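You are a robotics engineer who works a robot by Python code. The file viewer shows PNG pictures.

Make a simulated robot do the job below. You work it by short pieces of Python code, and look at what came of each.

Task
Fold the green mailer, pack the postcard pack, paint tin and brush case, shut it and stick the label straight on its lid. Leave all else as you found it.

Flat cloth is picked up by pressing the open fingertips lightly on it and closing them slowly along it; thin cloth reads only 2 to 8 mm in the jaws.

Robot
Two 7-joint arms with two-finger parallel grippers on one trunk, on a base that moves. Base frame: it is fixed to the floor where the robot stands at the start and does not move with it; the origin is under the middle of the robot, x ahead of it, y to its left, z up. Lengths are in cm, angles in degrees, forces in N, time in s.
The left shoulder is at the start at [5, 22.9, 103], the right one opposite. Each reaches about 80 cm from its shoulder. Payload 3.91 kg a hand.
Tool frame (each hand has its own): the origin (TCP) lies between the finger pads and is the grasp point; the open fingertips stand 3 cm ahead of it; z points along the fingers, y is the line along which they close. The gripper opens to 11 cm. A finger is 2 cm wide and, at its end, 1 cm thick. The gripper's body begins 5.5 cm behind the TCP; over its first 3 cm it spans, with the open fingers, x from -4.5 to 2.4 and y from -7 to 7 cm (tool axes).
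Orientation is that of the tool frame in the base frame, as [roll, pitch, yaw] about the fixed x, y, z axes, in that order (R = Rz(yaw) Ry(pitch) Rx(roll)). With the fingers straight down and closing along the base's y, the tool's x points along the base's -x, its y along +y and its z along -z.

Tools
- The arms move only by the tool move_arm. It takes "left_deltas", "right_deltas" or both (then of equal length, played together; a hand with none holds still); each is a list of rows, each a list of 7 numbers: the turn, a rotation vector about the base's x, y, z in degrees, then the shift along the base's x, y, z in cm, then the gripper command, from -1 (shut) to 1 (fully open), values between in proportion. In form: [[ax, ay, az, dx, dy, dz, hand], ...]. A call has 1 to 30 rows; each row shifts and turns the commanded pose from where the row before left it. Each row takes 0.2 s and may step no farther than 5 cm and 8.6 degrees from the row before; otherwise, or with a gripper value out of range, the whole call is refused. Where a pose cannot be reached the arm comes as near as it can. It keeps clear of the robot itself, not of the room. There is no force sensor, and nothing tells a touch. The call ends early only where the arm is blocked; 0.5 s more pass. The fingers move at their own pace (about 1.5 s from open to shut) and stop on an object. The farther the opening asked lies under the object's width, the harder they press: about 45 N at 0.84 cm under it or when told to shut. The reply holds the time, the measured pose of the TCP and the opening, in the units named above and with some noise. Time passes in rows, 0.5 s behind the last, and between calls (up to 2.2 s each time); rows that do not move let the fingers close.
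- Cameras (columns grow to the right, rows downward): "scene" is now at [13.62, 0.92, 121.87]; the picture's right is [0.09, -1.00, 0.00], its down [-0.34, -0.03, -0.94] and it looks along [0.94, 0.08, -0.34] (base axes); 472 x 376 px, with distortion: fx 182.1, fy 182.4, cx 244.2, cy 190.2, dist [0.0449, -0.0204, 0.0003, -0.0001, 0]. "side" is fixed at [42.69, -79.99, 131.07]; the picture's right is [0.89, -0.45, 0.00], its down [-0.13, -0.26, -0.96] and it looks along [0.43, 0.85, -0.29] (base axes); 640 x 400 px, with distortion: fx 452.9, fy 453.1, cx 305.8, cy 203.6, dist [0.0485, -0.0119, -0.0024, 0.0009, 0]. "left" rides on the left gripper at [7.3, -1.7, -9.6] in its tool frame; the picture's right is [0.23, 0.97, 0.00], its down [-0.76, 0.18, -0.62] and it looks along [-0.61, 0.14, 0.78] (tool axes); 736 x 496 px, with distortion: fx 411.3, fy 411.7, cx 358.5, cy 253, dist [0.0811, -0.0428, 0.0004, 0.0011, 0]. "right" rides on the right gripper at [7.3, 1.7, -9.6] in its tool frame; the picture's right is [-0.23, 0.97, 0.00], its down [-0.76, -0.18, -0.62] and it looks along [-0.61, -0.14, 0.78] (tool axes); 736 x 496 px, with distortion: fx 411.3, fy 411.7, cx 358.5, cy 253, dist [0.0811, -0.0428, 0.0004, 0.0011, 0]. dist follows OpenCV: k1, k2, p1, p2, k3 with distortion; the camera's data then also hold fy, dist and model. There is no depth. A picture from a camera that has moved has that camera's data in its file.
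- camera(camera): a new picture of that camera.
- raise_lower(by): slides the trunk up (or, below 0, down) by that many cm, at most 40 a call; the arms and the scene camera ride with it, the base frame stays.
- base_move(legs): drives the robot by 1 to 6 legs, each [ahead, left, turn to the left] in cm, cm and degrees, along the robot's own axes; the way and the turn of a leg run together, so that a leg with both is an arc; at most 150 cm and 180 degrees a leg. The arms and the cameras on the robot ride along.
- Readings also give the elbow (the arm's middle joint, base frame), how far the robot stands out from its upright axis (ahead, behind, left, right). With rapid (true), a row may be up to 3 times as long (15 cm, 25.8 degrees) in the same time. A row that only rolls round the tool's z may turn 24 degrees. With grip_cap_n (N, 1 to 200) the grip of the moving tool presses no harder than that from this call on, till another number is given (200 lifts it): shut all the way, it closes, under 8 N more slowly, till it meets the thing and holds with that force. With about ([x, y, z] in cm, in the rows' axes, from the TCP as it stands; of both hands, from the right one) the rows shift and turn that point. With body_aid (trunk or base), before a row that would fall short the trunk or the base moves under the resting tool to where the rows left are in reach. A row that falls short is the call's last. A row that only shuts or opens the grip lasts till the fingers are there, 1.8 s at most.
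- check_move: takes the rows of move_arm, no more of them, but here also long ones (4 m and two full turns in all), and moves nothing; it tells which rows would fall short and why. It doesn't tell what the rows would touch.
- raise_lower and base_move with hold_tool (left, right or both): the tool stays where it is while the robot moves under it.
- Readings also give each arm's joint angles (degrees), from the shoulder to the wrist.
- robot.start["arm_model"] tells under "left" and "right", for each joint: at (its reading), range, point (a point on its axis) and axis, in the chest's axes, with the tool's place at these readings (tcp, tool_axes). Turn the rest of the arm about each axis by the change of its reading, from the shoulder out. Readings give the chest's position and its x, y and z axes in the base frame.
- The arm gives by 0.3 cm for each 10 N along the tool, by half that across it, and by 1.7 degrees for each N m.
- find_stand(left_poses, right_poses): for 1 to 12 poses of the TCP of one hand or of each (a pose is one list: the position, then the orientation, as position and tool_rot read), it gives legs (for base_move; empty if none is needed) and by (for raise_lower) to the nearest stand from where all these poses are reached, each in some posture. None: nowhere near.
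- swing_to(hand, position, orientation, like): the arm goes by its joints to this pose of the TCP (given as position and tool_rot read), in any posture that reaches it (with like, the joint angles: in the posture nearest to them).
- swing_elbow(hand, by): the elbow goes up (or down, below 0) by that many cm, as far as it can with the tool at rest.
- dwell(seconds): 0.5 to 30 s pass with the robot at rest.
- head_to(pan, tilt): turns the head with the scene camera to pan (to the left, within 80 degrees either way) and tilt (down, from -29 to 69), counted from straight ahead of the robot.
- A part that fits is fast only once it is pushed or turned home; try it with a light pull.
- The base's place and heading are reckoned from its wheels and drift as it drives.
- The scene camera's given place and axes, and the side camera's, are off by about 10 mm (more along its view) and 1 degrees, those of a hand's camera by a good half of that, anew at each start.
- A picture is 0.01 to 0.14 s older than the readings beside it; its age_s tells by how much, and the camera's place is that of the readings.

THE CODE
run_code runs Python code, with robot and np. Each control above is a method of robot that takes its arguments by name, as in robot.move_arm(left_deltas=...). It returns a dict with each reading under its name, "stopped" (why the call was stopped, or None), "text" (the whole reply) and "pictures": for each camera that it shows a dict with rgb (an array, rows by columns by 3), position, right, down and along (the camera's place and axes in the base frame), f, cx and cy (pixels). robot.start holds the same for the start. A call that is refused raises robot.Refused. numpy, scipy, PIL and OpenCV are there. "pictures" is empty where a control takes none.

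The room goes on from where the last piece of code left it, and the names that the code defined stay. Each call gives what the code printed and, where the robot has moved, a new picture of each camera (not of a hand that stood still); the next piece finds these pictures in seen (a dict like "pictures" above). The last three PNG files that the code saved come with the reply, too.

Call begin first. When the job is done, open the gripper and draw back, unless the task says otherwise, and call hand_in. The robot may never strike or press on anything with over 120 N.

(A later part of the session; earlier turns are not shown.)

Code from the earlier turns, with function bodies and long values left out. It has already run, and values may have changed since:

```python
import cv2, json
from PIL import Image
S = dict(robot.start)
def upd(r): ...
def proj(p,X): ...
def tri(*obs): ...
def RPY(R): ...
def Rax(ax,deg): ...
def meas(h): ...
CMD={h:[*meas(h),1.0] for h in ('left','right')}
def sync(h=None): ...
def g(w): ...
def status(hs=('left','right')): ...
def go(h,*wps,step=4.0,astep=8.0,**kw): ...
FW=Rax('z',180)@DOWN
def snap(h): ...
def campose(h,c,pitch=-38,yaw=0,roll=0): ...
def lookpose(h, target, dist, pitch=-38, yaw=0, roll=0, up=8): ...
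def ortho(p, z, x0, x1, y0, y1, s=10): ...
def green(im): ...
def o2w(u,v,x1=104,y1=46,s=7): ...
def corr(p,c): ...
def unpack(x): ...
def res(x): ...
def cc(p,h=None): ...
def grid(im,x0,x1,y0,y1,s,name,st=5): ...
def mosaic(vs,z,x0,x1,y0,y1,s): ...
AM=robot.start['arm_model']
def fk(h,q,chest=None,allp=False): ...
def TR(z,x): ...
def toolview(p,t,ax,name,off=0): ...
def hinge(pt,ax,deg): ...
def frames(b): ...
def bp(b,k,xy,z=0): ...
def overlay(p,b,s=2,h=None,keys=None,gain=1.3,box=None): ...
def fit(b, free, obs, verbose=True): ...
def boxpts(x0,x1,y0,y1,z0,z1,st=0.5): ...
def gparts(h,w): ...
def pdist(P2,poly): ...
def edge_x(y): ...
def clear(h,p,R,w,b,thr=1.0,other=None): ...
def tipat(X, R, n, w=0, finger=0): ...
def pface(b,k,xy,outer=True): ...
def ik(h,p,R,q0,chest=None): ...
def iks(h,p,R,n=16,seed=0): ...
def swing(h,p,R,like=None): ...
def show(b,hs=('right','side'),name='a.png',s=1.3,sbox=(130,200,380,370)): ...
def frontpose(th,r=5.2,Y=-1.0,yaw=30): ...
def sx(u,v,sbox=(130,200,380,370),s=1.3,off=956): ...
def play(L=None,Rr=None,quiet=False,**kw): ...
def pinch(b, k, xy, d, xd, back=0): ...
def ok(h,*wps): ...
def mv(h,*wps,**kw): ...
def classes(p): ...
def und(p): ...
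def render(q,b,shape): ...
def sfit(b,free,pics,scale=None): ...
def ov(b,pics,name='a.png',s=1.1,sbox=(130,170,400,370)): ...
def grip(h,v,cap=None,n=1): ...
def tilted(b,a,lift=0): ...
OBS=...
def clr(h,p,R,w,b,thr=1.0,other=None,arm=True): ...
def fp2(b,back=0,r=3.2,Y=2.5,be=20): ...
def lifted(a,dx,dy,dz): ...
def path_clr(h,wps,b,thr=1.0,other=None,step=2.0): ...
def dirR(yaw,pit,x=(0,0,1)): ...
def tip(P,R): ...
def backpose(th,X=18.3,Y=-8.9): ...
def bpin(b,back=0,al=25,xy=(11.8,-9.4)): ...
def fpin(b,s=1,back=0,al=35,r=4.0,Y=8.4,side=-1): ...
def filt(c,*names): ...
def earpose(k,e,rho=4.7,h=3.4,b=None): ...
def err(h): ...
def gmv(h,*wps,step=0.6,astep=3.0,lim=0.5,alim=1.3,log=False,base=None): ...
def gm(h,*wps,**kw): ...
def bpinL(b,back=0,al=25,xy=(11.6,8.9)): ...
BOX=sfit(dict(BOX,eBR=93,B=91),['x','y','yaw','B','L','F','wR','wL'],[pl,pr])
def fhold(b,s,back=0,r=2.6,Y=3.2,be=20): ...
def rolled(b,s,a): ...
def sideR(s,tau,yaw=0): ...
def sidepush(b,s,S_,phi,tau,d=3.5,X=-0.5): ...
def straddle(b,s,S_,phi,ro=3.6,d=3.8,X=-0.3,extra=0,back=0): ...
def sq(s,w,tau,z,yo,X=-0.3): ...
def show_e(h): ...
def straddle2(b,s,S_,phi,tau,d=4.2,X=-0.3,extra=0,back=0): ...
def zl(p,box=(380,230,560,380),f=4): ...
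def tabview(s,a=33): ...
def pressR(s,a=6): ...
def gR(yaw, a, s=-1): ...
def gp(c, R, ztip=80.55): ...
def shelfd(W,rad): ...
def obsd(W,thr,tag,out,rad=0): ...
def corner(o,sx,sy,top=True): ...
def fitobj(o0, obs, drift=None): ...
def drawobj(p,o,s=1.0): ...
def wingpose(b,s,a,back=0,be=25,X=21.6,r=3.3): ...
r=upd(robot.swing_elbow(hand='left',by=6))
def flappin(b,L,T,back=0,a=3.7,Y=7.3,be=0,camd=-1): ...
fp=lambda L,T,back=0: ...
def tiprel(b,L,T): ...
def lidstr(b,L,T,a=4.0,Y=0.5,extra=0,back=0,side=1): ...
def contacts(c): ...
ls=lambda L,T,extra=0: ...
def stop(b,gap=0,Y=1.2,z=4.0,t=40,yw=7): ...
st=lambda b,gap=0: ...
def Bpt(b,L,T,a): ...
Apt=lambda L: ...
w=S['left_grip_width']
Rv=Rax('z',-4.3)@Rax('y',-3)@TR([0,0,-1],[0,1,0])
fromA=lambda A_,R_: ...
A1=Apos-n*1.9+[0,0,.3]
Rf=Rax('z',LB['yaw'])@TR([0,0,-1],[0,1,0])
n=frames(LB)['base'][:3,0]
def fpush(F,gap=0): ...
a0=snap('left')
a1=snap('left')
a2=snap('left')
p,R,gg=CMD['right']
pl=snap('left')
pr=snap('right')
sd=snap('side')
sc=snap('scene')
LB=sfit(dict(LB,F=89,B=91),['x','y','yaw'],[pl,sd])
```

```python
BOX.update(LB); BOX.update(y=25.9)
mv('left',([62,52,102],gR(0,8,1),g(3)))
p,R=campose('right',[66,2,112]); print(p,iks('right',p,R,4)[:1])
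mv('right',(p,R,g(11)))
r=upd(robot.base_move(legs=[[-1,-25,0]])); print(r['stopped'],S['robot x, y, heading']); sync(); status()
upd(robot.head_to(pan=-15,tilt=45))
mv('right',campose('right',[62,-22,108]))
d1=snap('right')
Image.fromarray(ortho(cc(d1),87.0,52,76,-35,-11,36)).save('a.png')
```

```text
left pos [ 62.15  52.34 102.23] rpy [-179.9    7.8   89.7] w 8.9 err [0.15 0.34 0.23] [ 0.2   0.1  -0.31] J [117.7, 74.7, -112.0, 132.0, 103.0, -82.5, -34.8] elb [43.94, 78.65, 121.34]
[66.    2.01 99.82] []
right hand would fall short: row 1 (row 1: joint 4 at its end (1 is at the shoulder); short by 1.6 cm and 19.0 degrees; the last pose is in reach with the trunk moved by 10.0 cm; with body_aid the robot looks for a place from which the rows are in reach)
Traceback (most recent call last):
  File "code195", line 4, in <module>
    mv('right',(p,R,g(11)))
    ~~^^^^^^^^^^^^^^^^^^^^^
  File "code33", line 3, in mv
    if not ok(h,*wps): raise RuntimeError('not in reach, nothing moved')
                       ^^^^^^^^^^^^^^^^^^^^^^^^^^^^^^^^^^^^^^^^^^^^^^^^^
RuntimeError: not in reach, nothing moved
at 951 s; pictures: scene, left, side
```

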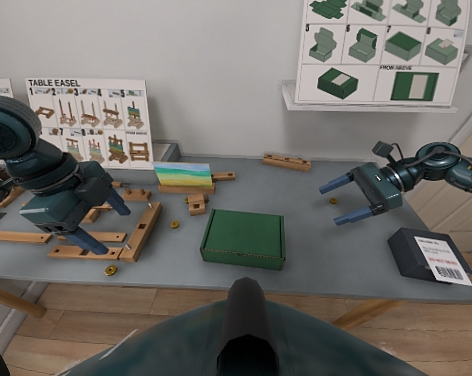

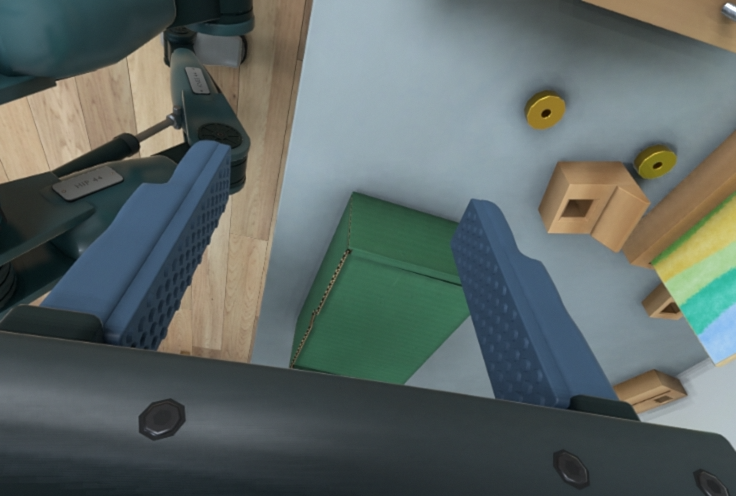

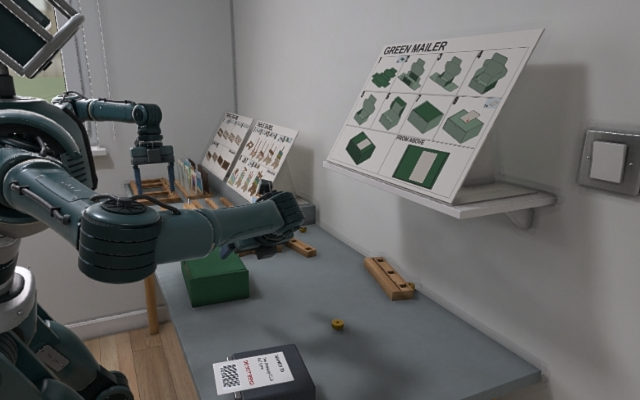

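```python
status()
print(S.keys())
print(OBS)
```

```text
left pos [ 62.15  52.34 102.23] rpy [-179.9    7.8   89.7] w 8.9 err [0.15 0.34 0.23] [ 0.2   0.1  -0.31] J [117.7, 74.7, -112.0, 132.0, 103.0, -82.5, -34.8] elb [43.94, 78.65, 121.34]
right pos [71.93  3.03 97.95] rpy [179.8 -54.   93.2] w 9.05 err [-0.07  0.03 -0.05] [ 0.01 -0.12  0.06] J [67.2, 70.7, -76.8, 100.5, -45.5, 64.5, -79.7] elb [46.12, -25.46, 113.17]
dict_keys(['stopped', 'text', 't', 'left_position', 'left_tool_rot', 'left_grip_width', 'left_joint angles', 'left_elbow', 'right_position', 'right_tool_rot', 'right_grip_width', 'right_joint angles', 'right_elbow', 'trunk travel left (down, up)', 'robot x, y, heading', 'stands out', 'chest position', 'chest axes', 'head pan, tilt', 'pictures', 'arm_model', "right joints allow a turn about the tool's z of", 'taken', "left joints allow a turn about the tool's z of", 'right hand out of reach, approached as far as the arm can'])
{'disp': (56.5, 72.6, -31.5, -16.3, 87.4), 'tin': (76.6, 82.3, -15.8, -3.7, 81.9), 'knob': (86.2, 89.4, -8.8, -5.6, 81.6), 'block': (77.2, 81.8, 38.8, 44.6, 83.8), 'paint': (91, 95.8, 37.8, 60, 97), 'rail2': (97.8, 102.8, 29.3, 52, 82.6), 'easel': (63.5, 85, 55.3, 59.8, 83.5), 'knob2': (74.3, 77.6, 47, 50.3, 81.9), 'block2': (81.8, 88.3, 38.8, 44.6, 85.7), 'pin': (66, 67.3, 57, 58.3, 85.9), 'pin2': (80.5, 81.8, 56.5, 57.8, 85.9)}
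at 951 s; pictures: none, as the robot has not moved
```

```python
from PIL import Image
OBS.pop('tin',None)
ps=snap('scene'); pd=snap('side'); pr=snap('right')
Image.fromarray(cv2.resize(ps['rgb'],None,fx=3,fy=3,interpolation=cv2.INTER_CUBIC)).save('a.png')
Image.fromarray(cv2.resize(pd['rgb'],None,fx=2.4,fy=2.4,interpolation=cv2.INTER_CUBIC)).save('b.png')
Image.fromarray(cv2.resize(pr['rgb'],None,fx=2,fy=2,interpolation=cv2.INTER_CUBIC)).save('c.png')
print(S['robot x, y, heading'],S['stands out'],S['chest position'],S['trunk travel left (down, up)'])
```

```text
[29.31, 26.57, -0.3] [48.8, 29.5, 58.8, 57.8] [29.48, 26.1, 117.42] [-39.4, 10.9]
at 953 s; pictures: a.png, b.png, c.png
```

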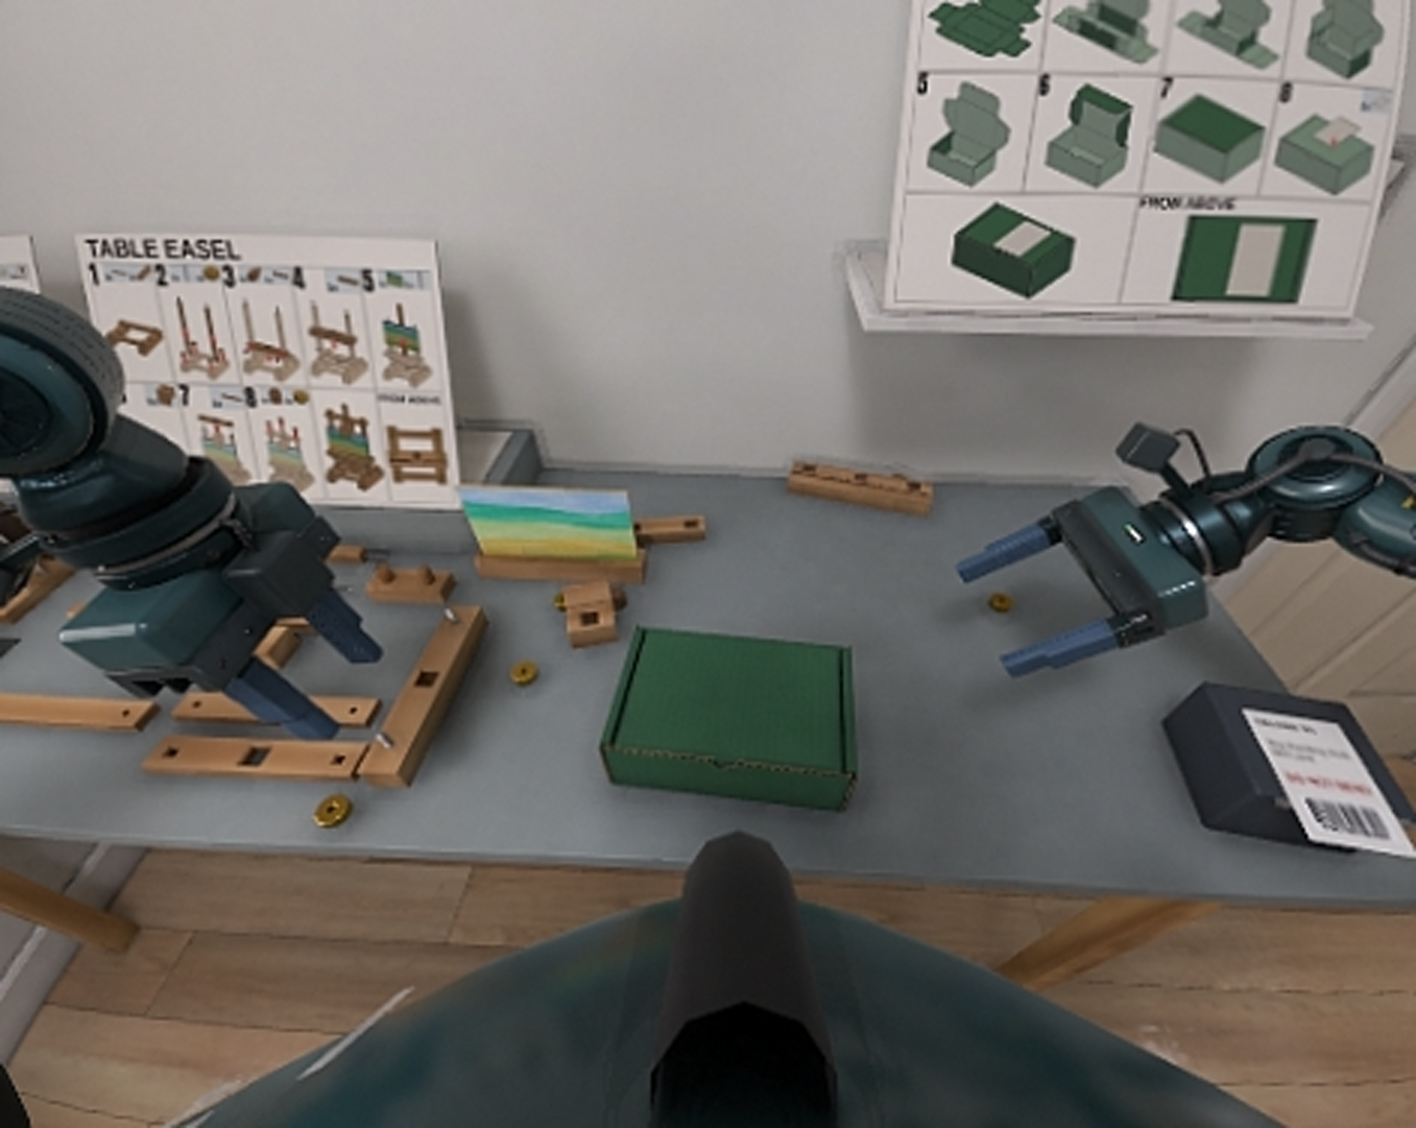

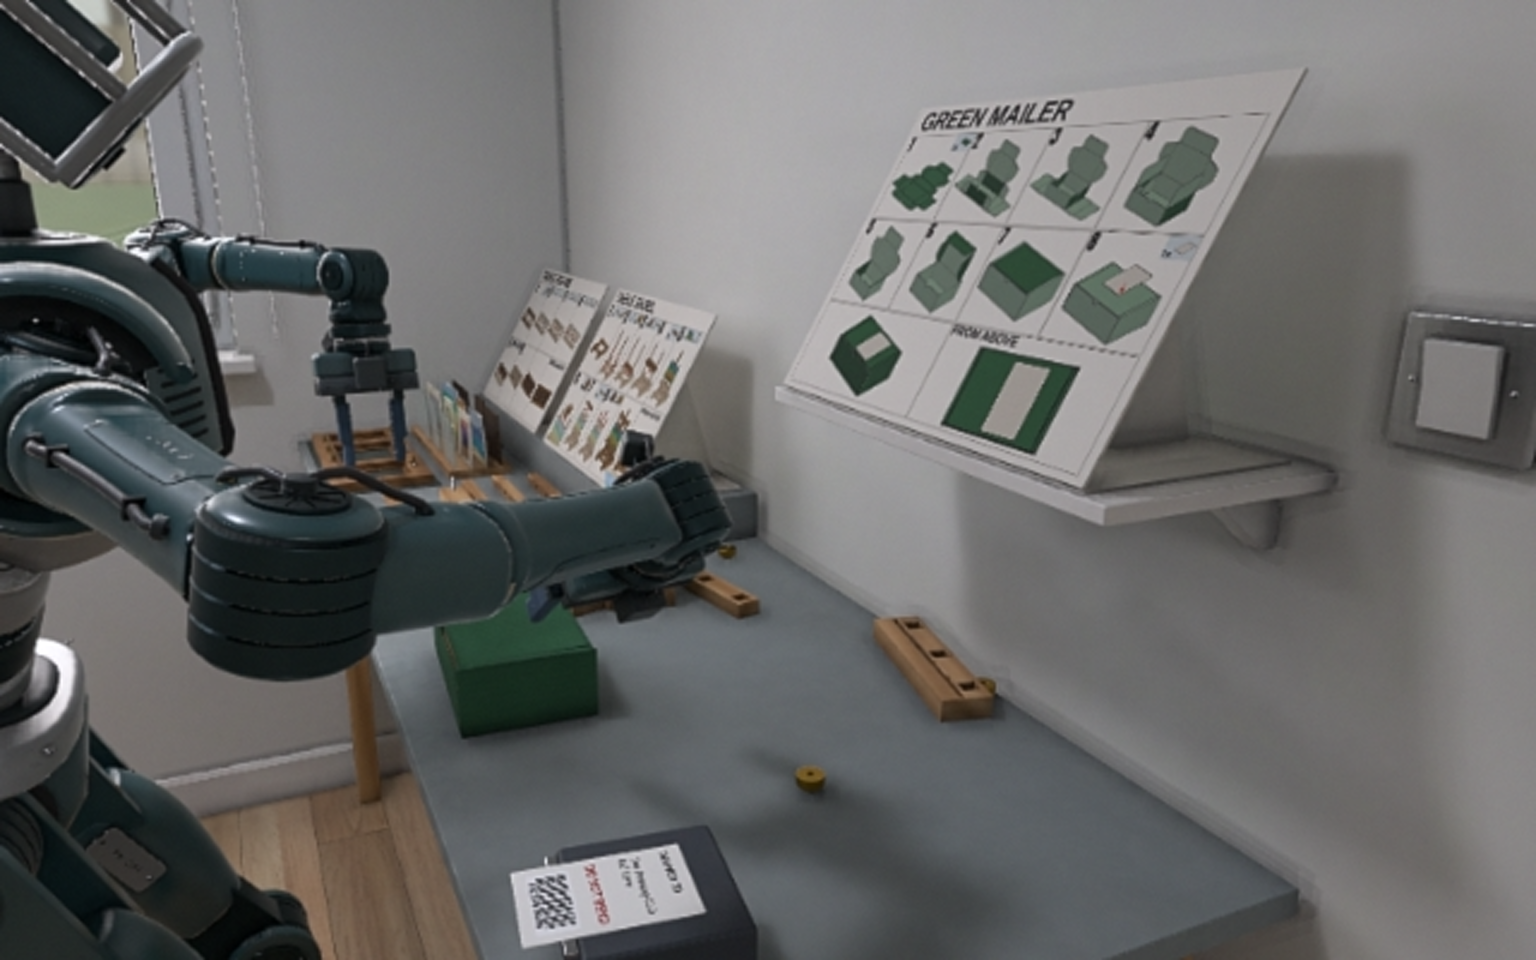

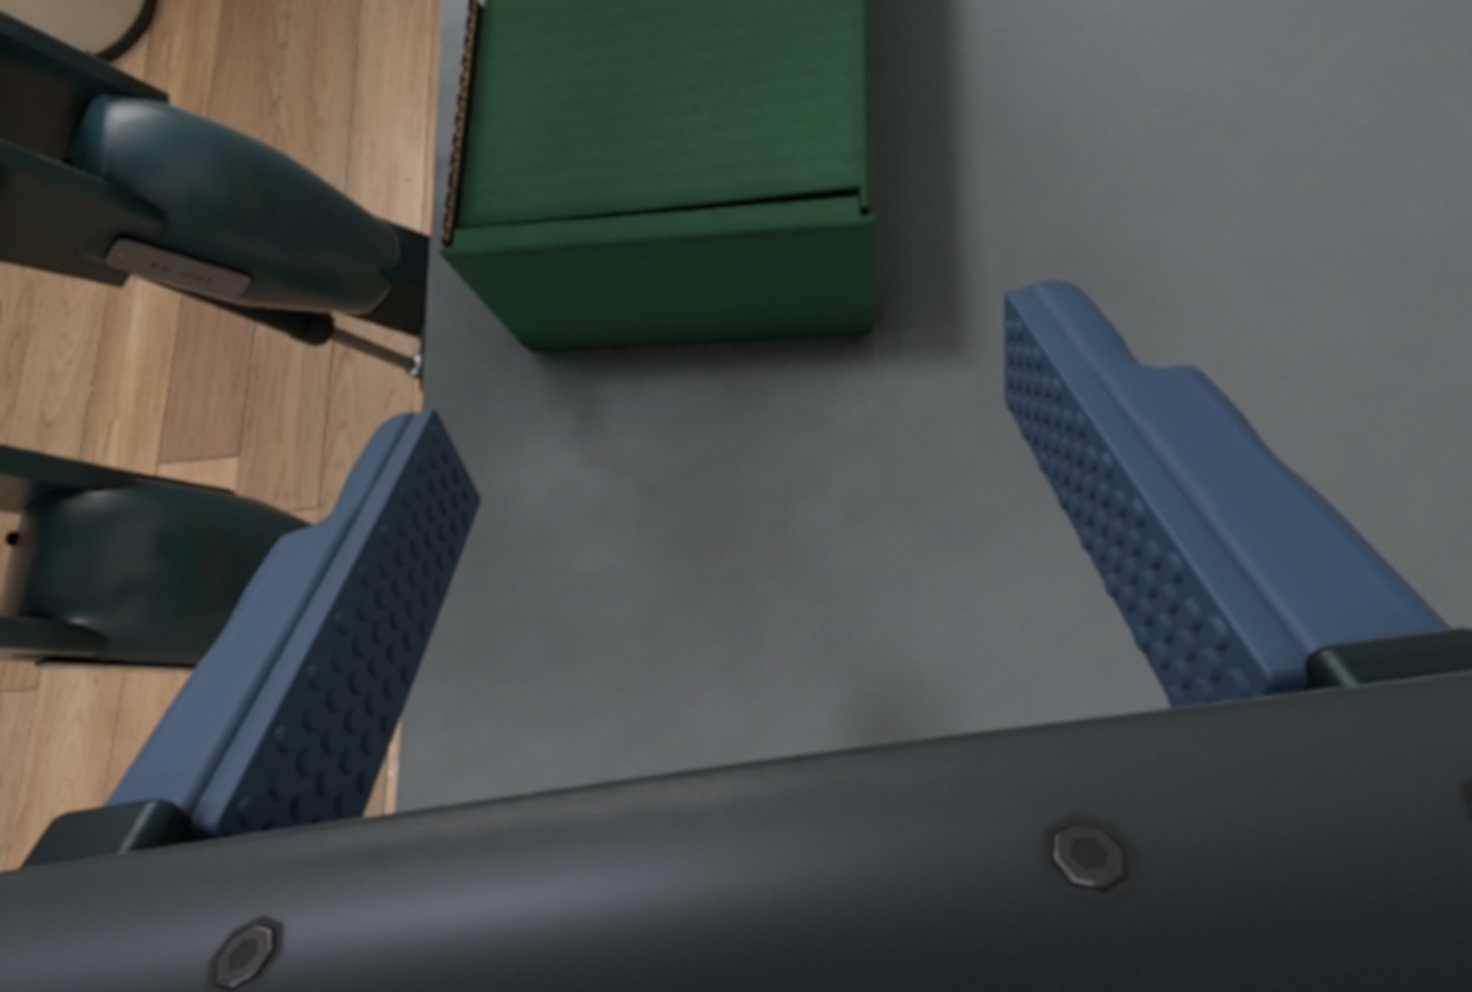

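```python
print(CMD['left'][2],CMD['right'][2])
r=upd(robot.base_move(legs=[[-19,-29,0]])); print(r['stopped'],S['robot x, y, heading']); sync(); status()
r=upd(robot.head_to(pan=-20,tilt=40))
ps=snap('scene')
Image.fromarray(cv2.resize(ps['rgb'],None,fx=3,fy=3,interpolation=cv2.INTER_CUBIC)).save('a.png')
```

```text
-0.4545454545454546 0.6363636363636365
None [10.68, -2.92, -0.1]
left pos [ 43.29  23.14 102.03] rpy [179.9   7.8  90. ] w 2.96 err [0. 0. 0.] [0. 0. 0.] J [117.5, 74.8, -111.8, 132.1, 102.9, -82.4, -34.4] elb [24.93, 49.34, 121.31]
right pos [ 53.04 -26.    97.87] rpy [179.8 -54.   93.2] w 9.05 err [0. 0. 0.] [0. 0. 0.] J [67.2, 70.7, -76.8, 100.5, -45.5, 64.5, -79.7] elb [26.95, -54.36, 112.99]
at 958 s; pictures: scene, right, left, side, a.png
```

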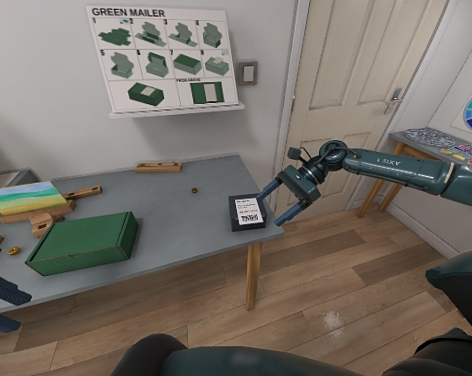

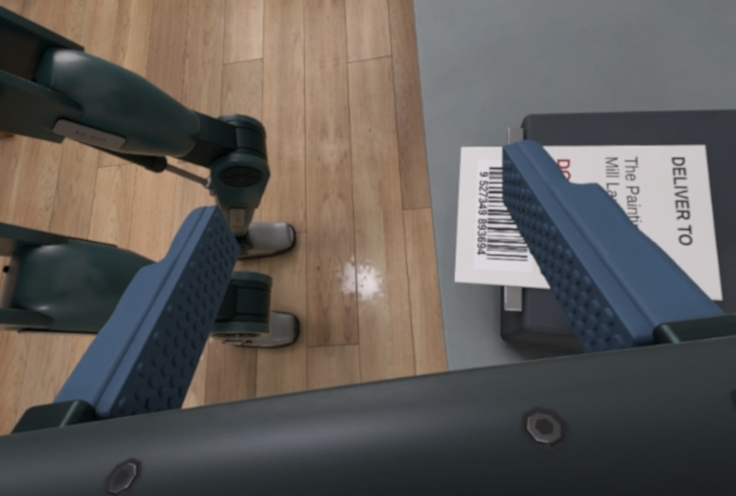

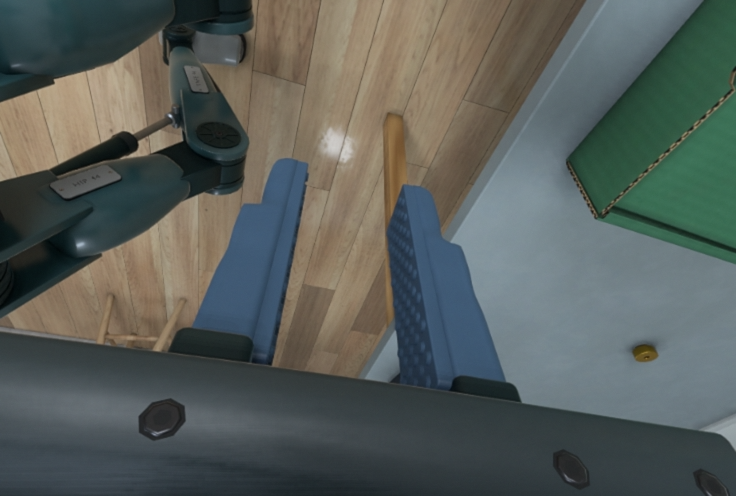

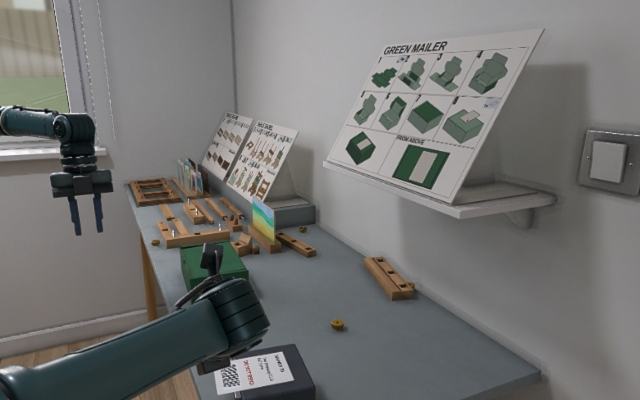

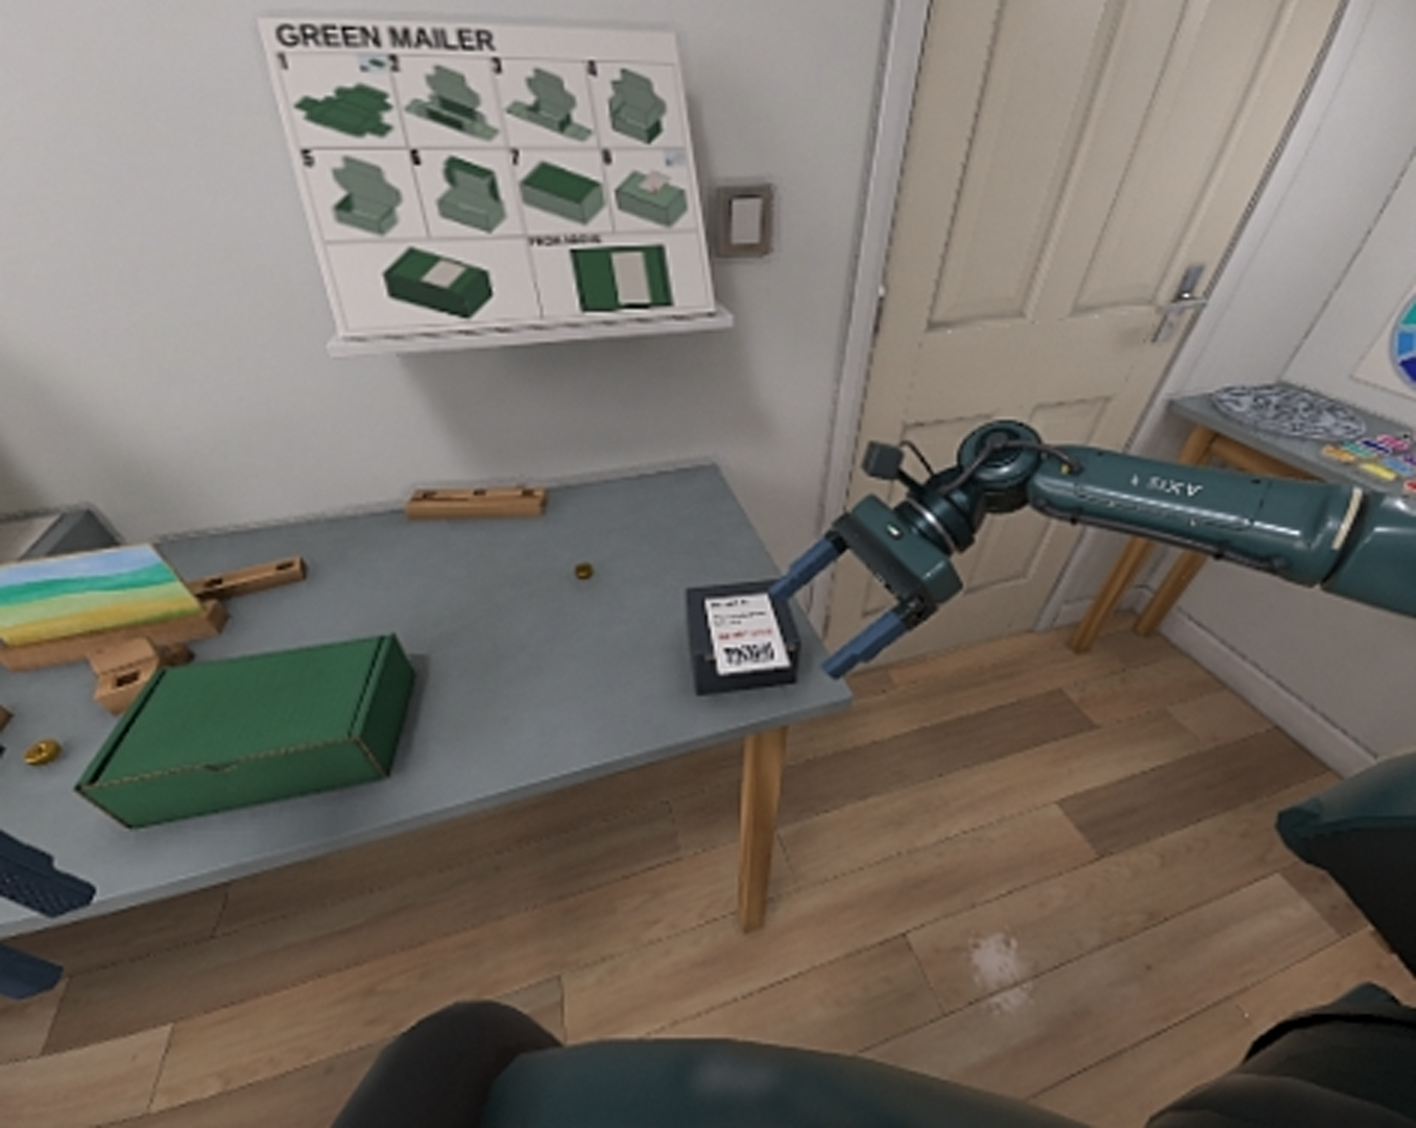

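```python
L0=snap('right')
print(FW)
Rg=Rax('z',-11)@Rax('x',90)@FW
print(iks('right',[56.5,-21.3,87.3],Rg)[:4])
Rg2=Rax('z',-11)@Rax('x',-90)@FW
print(iks('right',[56.5,-21.3,87.3],Rg2)[:4])
p1,R1=lookpose('right',[63,-22.5,87],25,pitch=10,yaw=-11,up=14)
print(p1,RPY(R1)); print(ok('right',(p1+[0,0,3],R1),(p1,R1)))
print(ik('right',p1,R1,np.array(S['right_joint angles'])))
```

```text
[[ 1. -0.  0.]
 [-0. -1.  0.]
 [ 0.  0. -1.]]
[(57, array([ 50.,  55., -89.,  78.,   7.,  58., -42.]), array([ 31., -50., 105.])), (56, array([ 32.,  52., -60.,  78., -14.,  59., -28.]), array([ 27., -49., 100.])), (55, array([ 28.,  50., -52.,  78., -20.,  60., -25.]), array([ 27., -48.,  99.])), (49, array([ 17.,  42., -30.,  78., -39.,  66., -13.]), array([ 24., -46.,  95.]))]
[]
[ 68.02 -23.51  99.44] [-177.73    9.74    2.19]
True
(array([  99.2 ,   25.08, -108.01,   56.76,  -68.76,   90.63,   27.13]), np.float64(0.005905189829603667))
at 958 s; pictures: scene, side
```

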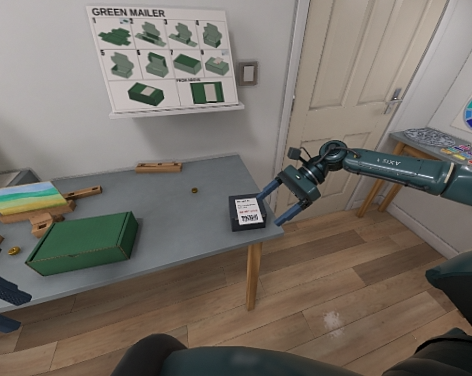

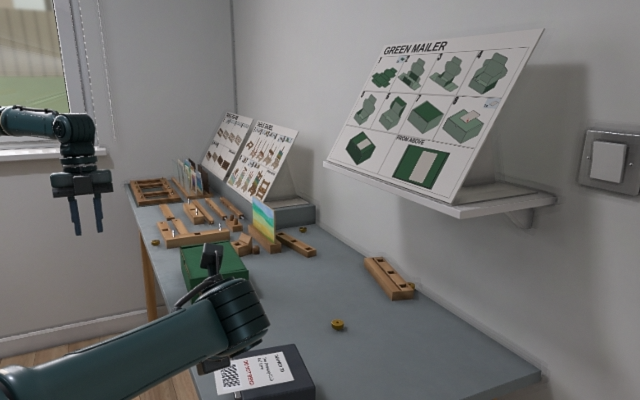

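```python
HZ=Rax('y',-90)@FW
def fr_(yaw,tilt,roll=90): return Rax('z',yaw)@Rax('y',tilt)@Rax('x',roll)@HZ   # tilt>0: fingers point down
for roll in (90,-90):
    Rg=fr_(-11,2.7,roll); print(roll,Rg.round(2).tolist()); print(iks('right',[56.5,-21.3,87.3],Rg)[:3])
p1,R1=lookpose('right',[63,-22.5,87],24,pitch=-52,yaw=-11,up=14)
print(p1,RPY(R1)); print(ok('right',(p1+[0,0,3],R1),(p1,R1)))
print(ik('right',p1,R1,np.array(S['right_joint angles'])))
path_clr('right',[(p1+[0,0,3],R1),(p1,R1)],BOX,thr=4)
```

```text
90 [[-0.19, -0.05, 0.98], [-0.98, 0.01, -0.19], [0.0, -1.0, -0.05]]
[(32, array([  9.,  35., -55., 112., -61., -68.,   2.]), array([ 21., -42.,  91.])), (32, array([ 14.,  38., -62., 112., -59., -72.,   5.]), array([ 23., -43.,  93.])), (32, array([ 15.,  38., -62., 112., -59., -73.,   5.]), array([ 23., -43.,  93.]))]
-90 [[0.19, 0.05, 0.98], [0.98, -0.01, -0.19], [0.0, 1.0, -0.05]]
[(32, array([ 11.,  37., -58., 112., 120.,  70.,   3.]), array([ 22., -43.,  92.])), (32, array([ 22.,  41., -72., 112., 125.,  78.,   9.]), array([ 26., -44.,  95.])), (32, array([  1.,  29., -44., 112., 115.,  60.,  -3.]), array([ 17., -40.,  90.]))]
[ 55.02 -20.98  96.48] [163.94 -50.16   9.56]
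True
(array([  63.21,   48.87,  -83.2 ,  134.4 , -164.  ,   95.46,   78.2 ]), np.float64(0.005519340723773033))
right {}
at 958 s; pictures: scene, side
```

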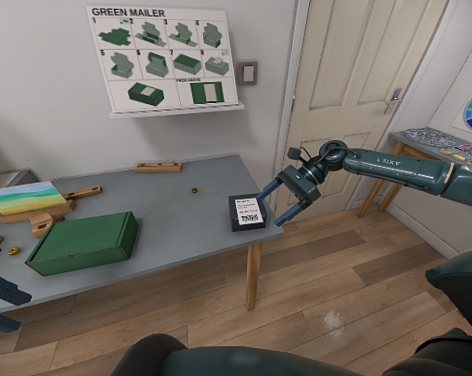

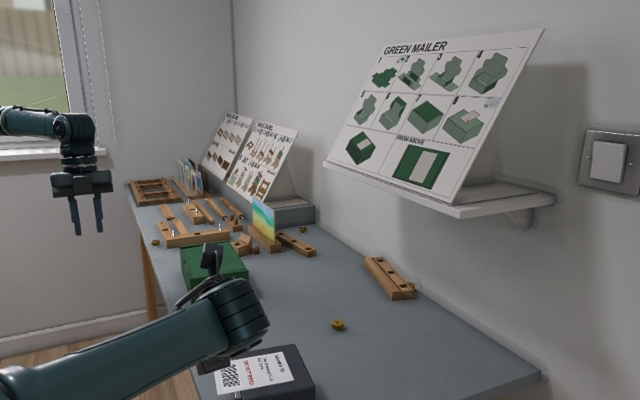

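```python
R0=CMD['right'][1]
mv('right',([62,-31,98],R0,g(11)))
L1=snap('right')
mv('right',([62,-38,92],Rax('x',20)@R0))
L2=snap('right')
Image.fromarray(cv2.resize(L1['rgb'],None,fx=2,fy=2,interpolation=cv2.INTER_CUBIC)).save('a.png')
Image.fromarray(cv2.resize(L2['rgb'],None,fx=2,fy=2,interpolation=cv2.INTER_CUBIC)).save('b.png')
```

```text
right pos [ 62.07 -30.91  98.2 ] rpy [179.9 -54.3  93.2] w 10.99 err [0.07 0.09 0.2 ] [0.3  0.08 0.08] J [70.8, 57.1, -74.3, 70.4, -45.2, 80.2, -87.9] elb [33.16, -51.18, 111.66]
right pos [ 62.05 -38.16  92.14] rpy [174.8 -74.1  97.8] w 10.99 err [ 0.05 -0.16  0.14] [ 0.2  -0.26 -0.01] J [60.2, 46.2, -68.9, 32.8, -31.1, 101.6, -113.6] elb [35.57, -46.69, 106.71]
at 960 s; pictures: scene, right, side, a.png, b.png
```

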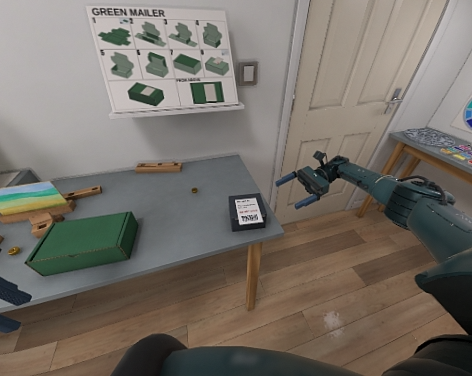

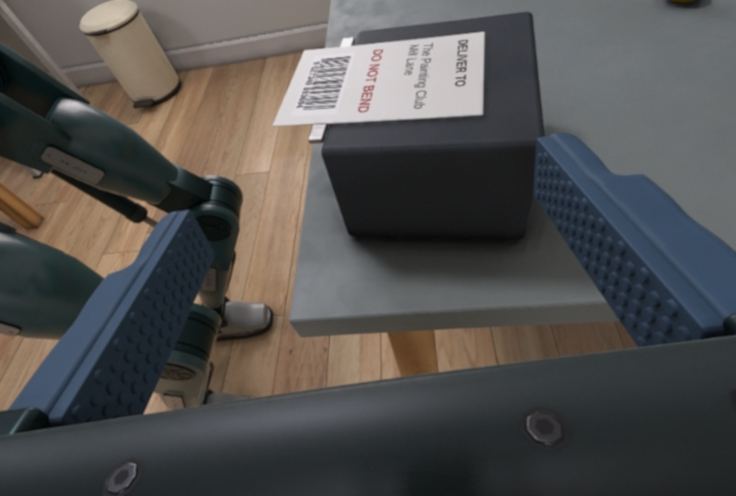

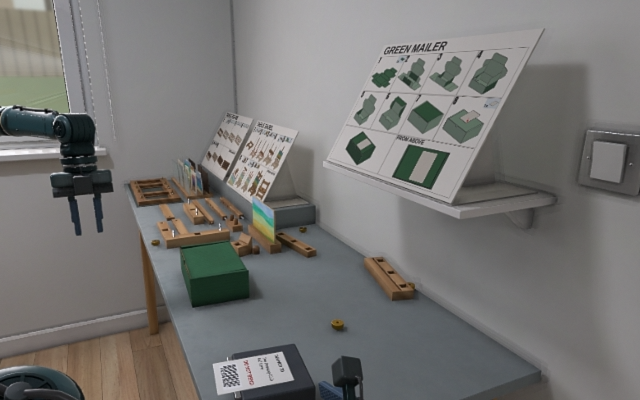

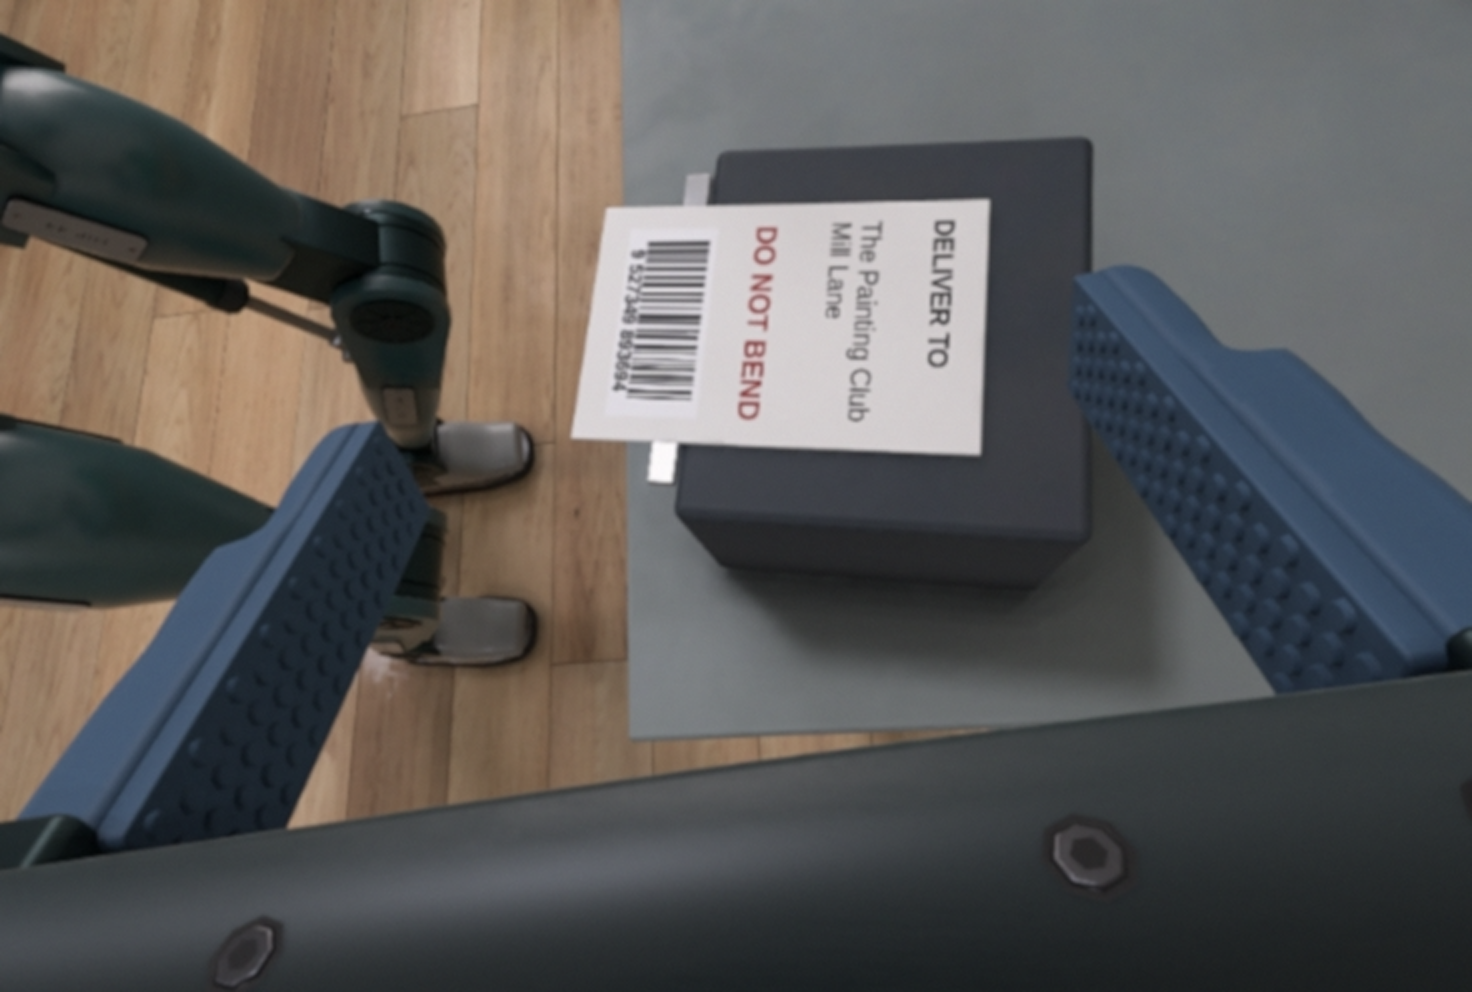

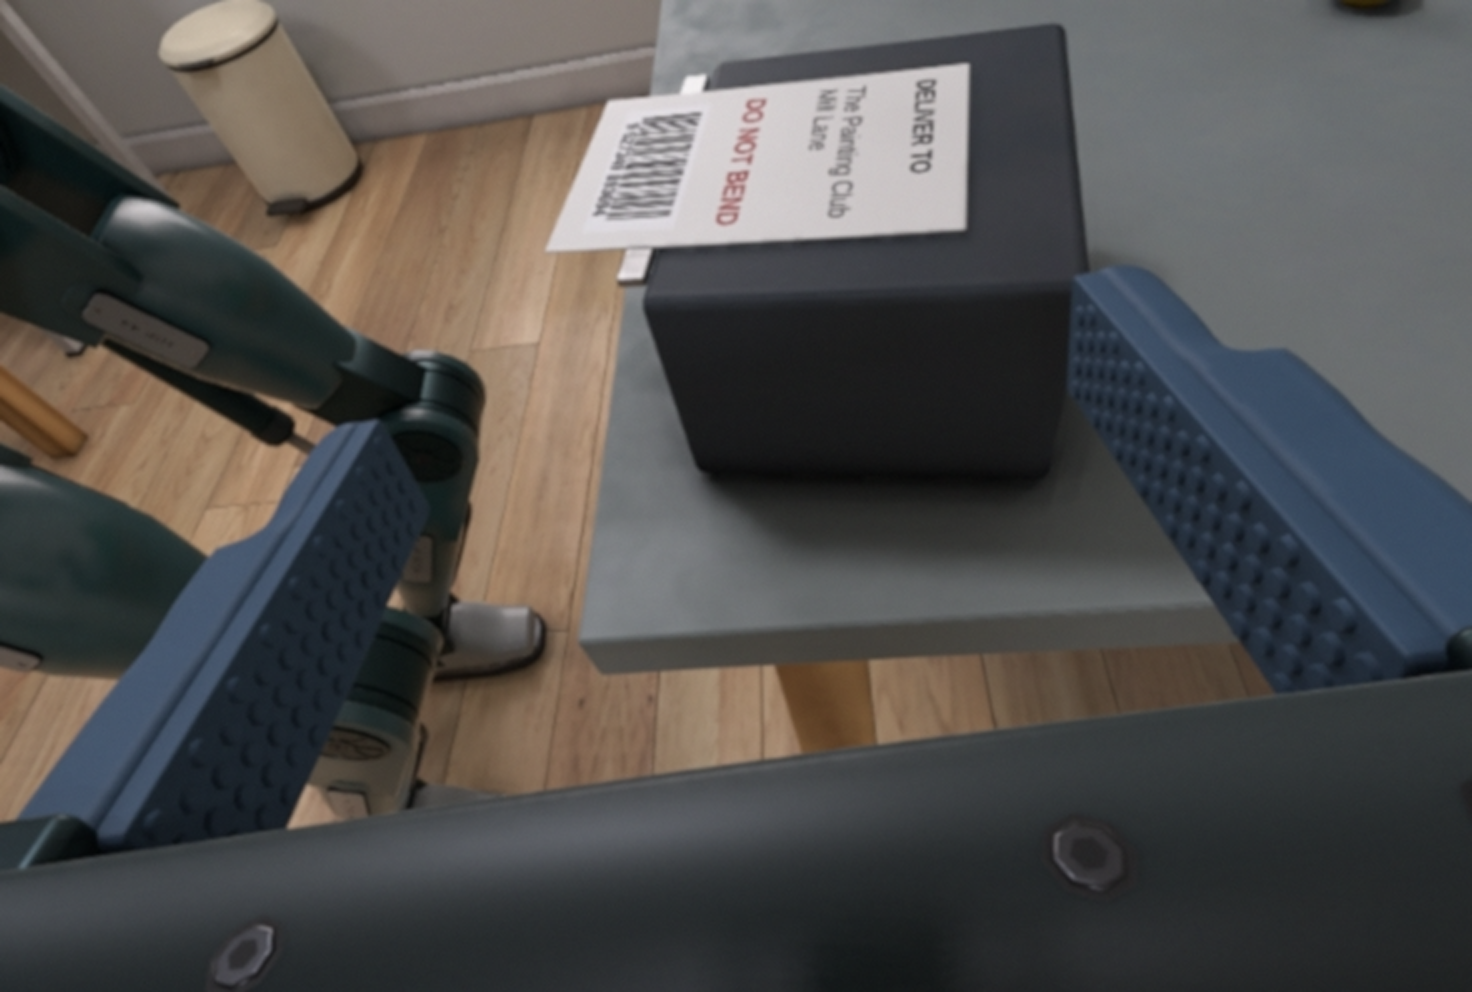

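```python
h2=lambda u:(np.array(u)+.5)/2-.5
pts={'nl':((461,147),(607,208),(608,99)),'nr':((455,282),(572,438),(547,250)),'fl':((705,145),(990,199),(969,65)),'fr':((722,300),(980,455),(967,230)),'bl':((508,128),(686,175),(685,76)),'br':((505,311),(648,483),(618,280))}
LC={}
for k,(a,b,c) in pts.items():
    X,r=tri((cc(L0),a),(cc(L1),h2(b)),(cc(L2),h2(c))); LC[k]=X; print(k,X.round(2),r)
ax=(LC['fl']+LC['fr']-LC['nl']-LC['nr'])/2; print(np.linalg.norm(ax),np.degrees(np.arctan2(ax[1],ax[0])),np.degrees(np.arcsin(ax[2]/np.linalg.norm(ax))))
print(np.linalg.norm(LC['nl']-LC['nr']),np.linalg.norm(LC['fl']-LC['fr']))
u=ax/np.linalg.norm(ax); N=(LC['nl']+LC['nr'])/2; print(N,((LC['bl']+LC['br'])/2-N)@u)
Image.fromarray(zl(L2,(260,20,500,160),6)).save('a.png')
```

```text
nl [ 57.76 -17.6   87.75] [0.11, 0.11, 0.03]
nr [ 56.4  -25.09  87.75] [0.14, 0.13, 0.08]
fl [ 69.01 -19.65  87.65] [0.11, 0.14, 0.04]
fr [ 67.61 -27.17  87.68] [0.11, 0.13, 0.05]
bl [ 60.35 -16.89  87.66] [0.1, 0.12, 0.04]
br [ 58.56 -26.75  87.64] [0.15, 0.15, 0.06]
11.415279607594947 -10.443850480281249 -0.44381572631443167
7.612370331823624 7.650891188446031
[ 57.08 -21.34  87.75] 2.4164751577563486
at 960 s; pictures: a.png
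```

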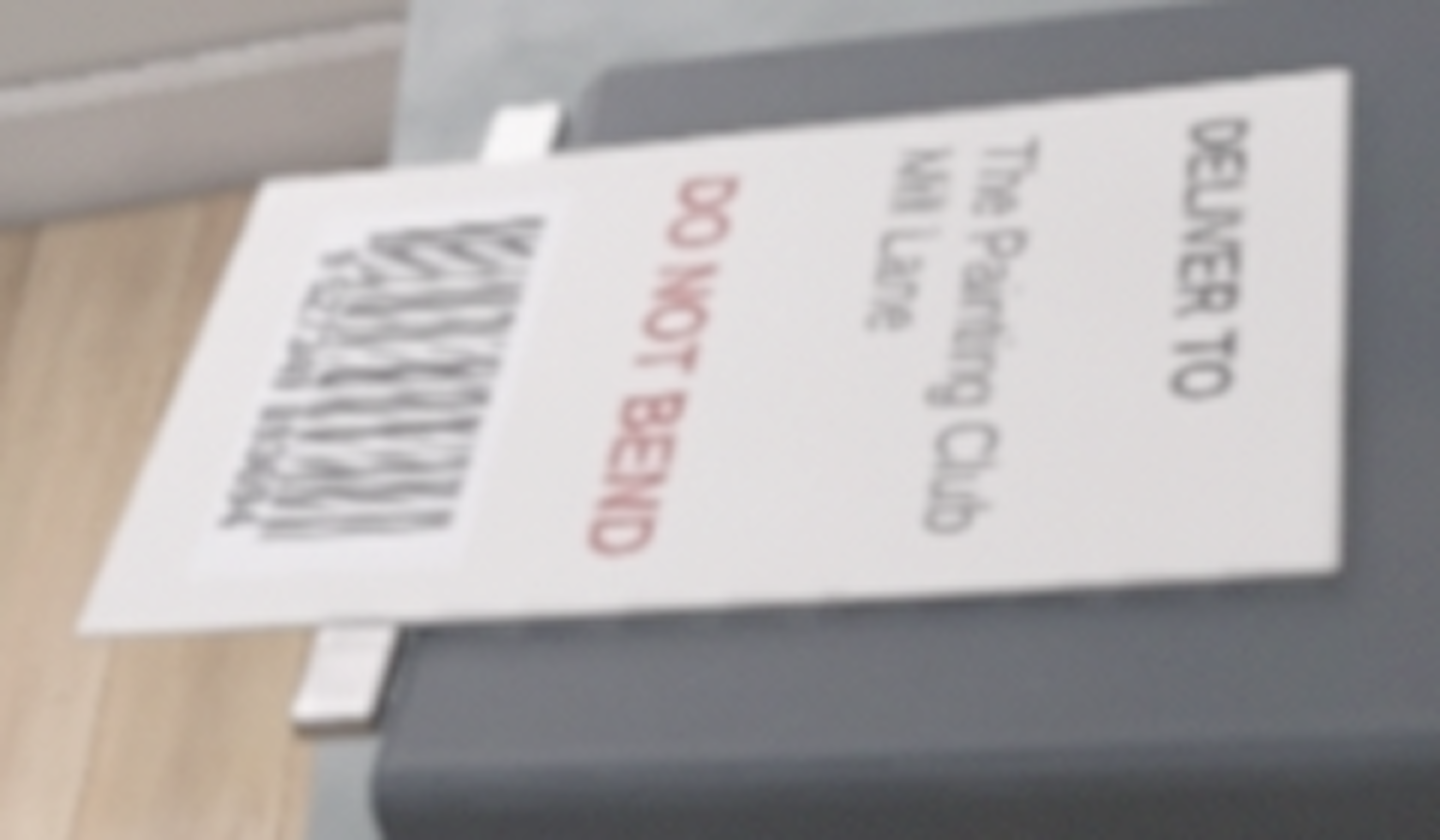

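```python
OBS['disp']=(59.2,72.6,-31.5,-15.3,87.8)
Rg=fr_(-10.4,0,90)
mv('right',([60,-40,104],R0,g(3)))
q0=np.array(S['right_joint angles']); print(AM['right']['range'])
pt=np.array([57,-38,102.]); 
q1,e=ik('right',pt,Rg,np.array([40,45,-80,120,-50,-70,5.])); print(q1.round(),e)
for s in np.linspace(0,1,11):
    q=q0+(q1-q0)*s; P,R=fk('right',q)
    W=np.concatenate(list(gparts('right',3).values()))@R.T+P
    print(round(s,1),P.round(1),R[:,2].round(2),W[:,2].min().round(1))
```

```text
right pos [ 59.99 -40.08 104.11] rpy [179.5 -53.9  93.3] w 6.39 err [-0.01 -0.08  0.11] [-0.09 -0.18 -0.14] J [77.7, 64.0, -73.8, 63.6, -43.1, 94.4, -90.9] elb [30.71, -52.76, 114.13]
[[-66.0, 170.0], [-23.0, 147.0], [-147.0, 147.0], [2.0, 144.0], [-164.0, 164.0], [-115.0, 115.0], [-172.0, 172.0]]
[ 42.  82. -75. 132. -36. -66.  21.] 0.000537348065418699
0.0 [ 60.  -40.2 104. ] [-0.04  0.81 -0.59] 101.4
0.1 [ 62.5 -38.  102.1] [ 0.14  0.81 -0.58] 99.4
0.2 [ 64.6 -36.2 100.7] [ 0.31  0.78 -0.54] 97.9
0.3 [ 66.  -34.8  99.8] [ 0.48  0.74 -0.48] 97.0
0.4 [ 66.9 -33.8  99.5] [ 0.62  0.67 -0.4 ] 96.6
0.5 [ 67.1 -33.3  99.4] [ 0.75  0.58 -0.32] 96.2
0.6 [ 66.6 -33.3  99.7] [ 0.85  0.47 -0.23] 95.7
0.7 [ 65.3 -33.9 100.2] [ 0.93  0.33 -0.15] 95.2
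0.8 [ 63.3 -34.9 100.7] [ 0.98  0.17 -0.08] 95.1
0.9 [ 60.5 -36.3 101.3] [ 1.    0.   -0.03] 95.5
1.0 [ 57. -38. 102.] [ 0.98 -0.18  0.  ] 96.4
at 962 s; pictures: scene, right, side
```

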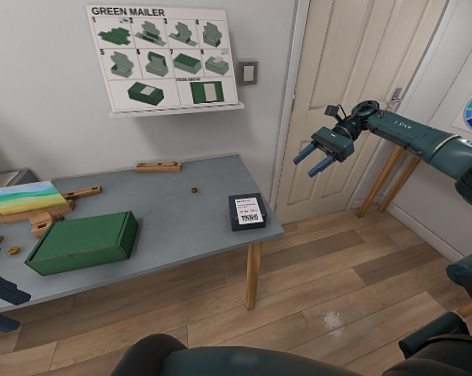

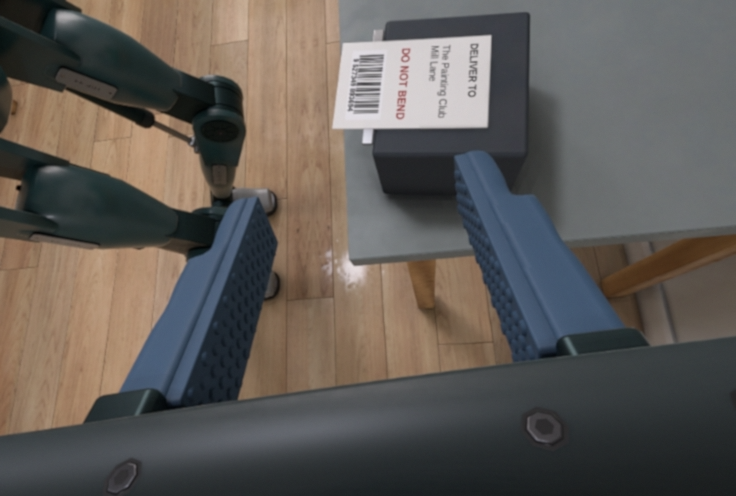

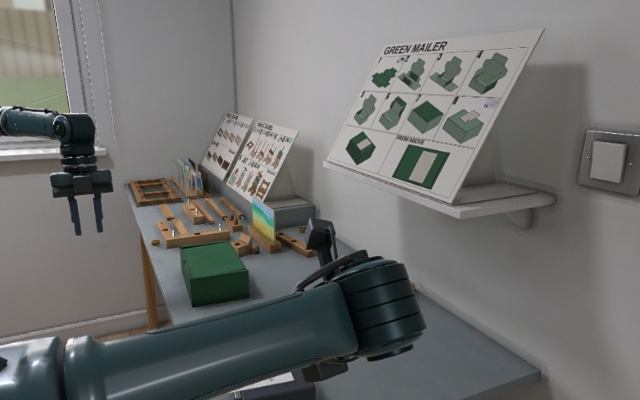

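```python
if swing('right',pt,Rg,like=q1):
    uL=Rax('z',-10.4)[:,0]; NL=np.array([57.08,-21.34,87.72])
    pg=NL+uL*(1.8-3)
    wps=[([51,-34,97],Rg,g(3)),(pg-uL*6+[0,-3,3],Rg),(pg-uL*6,Rg)]
    path_clr('right',wps,BOX,thr=3)
    mv('right',*wps)
    L3=snap('right')
    Image.fromarray(cv2.resize(np.rot90(L3['rgb'],-1).copy(),None,fx=2,fy=2,interpolation=cv2.INTER_CUBIC)).save('a.png')
    print({k:proj(cc(L3),v)[0].round() for k,v in LC.items()})
```

```text
right pos [ 56.92 -37.99 102.05] rpy [ -90.1    0.3 -100.5] w 3.02 err [-0.08  0.01  0.05] [ 0.31  0.04 -0.1 ] J [37.5, 81.5, -70.3, 131.6, -36.7, -65.5, 20.8] elb [20.3, -56.25, 112.45]
right {}
right pos [ 50.03 -20.16  87.53] rpy [ -90.1    0.2 -100.5] w 3.02 err [ 0.03 -0.12 -0.19] [ 0.21  0.06 -0.1 ] J [24.2, 42.5, -85.9, 118.3, -62.2, -91.2, 11.5] elb [25.53, -45.22, 95.4]
{'nl': array([369., 227.]), 'nr': array([326.,  58.]), 'fl': array([367., 134.]), 'fr': array([339.,   7.]), 'bl': array([374., 219.]), 'br': array([323.,   7.])}
at 970 s; pictures: scene, right, side, a.png
```

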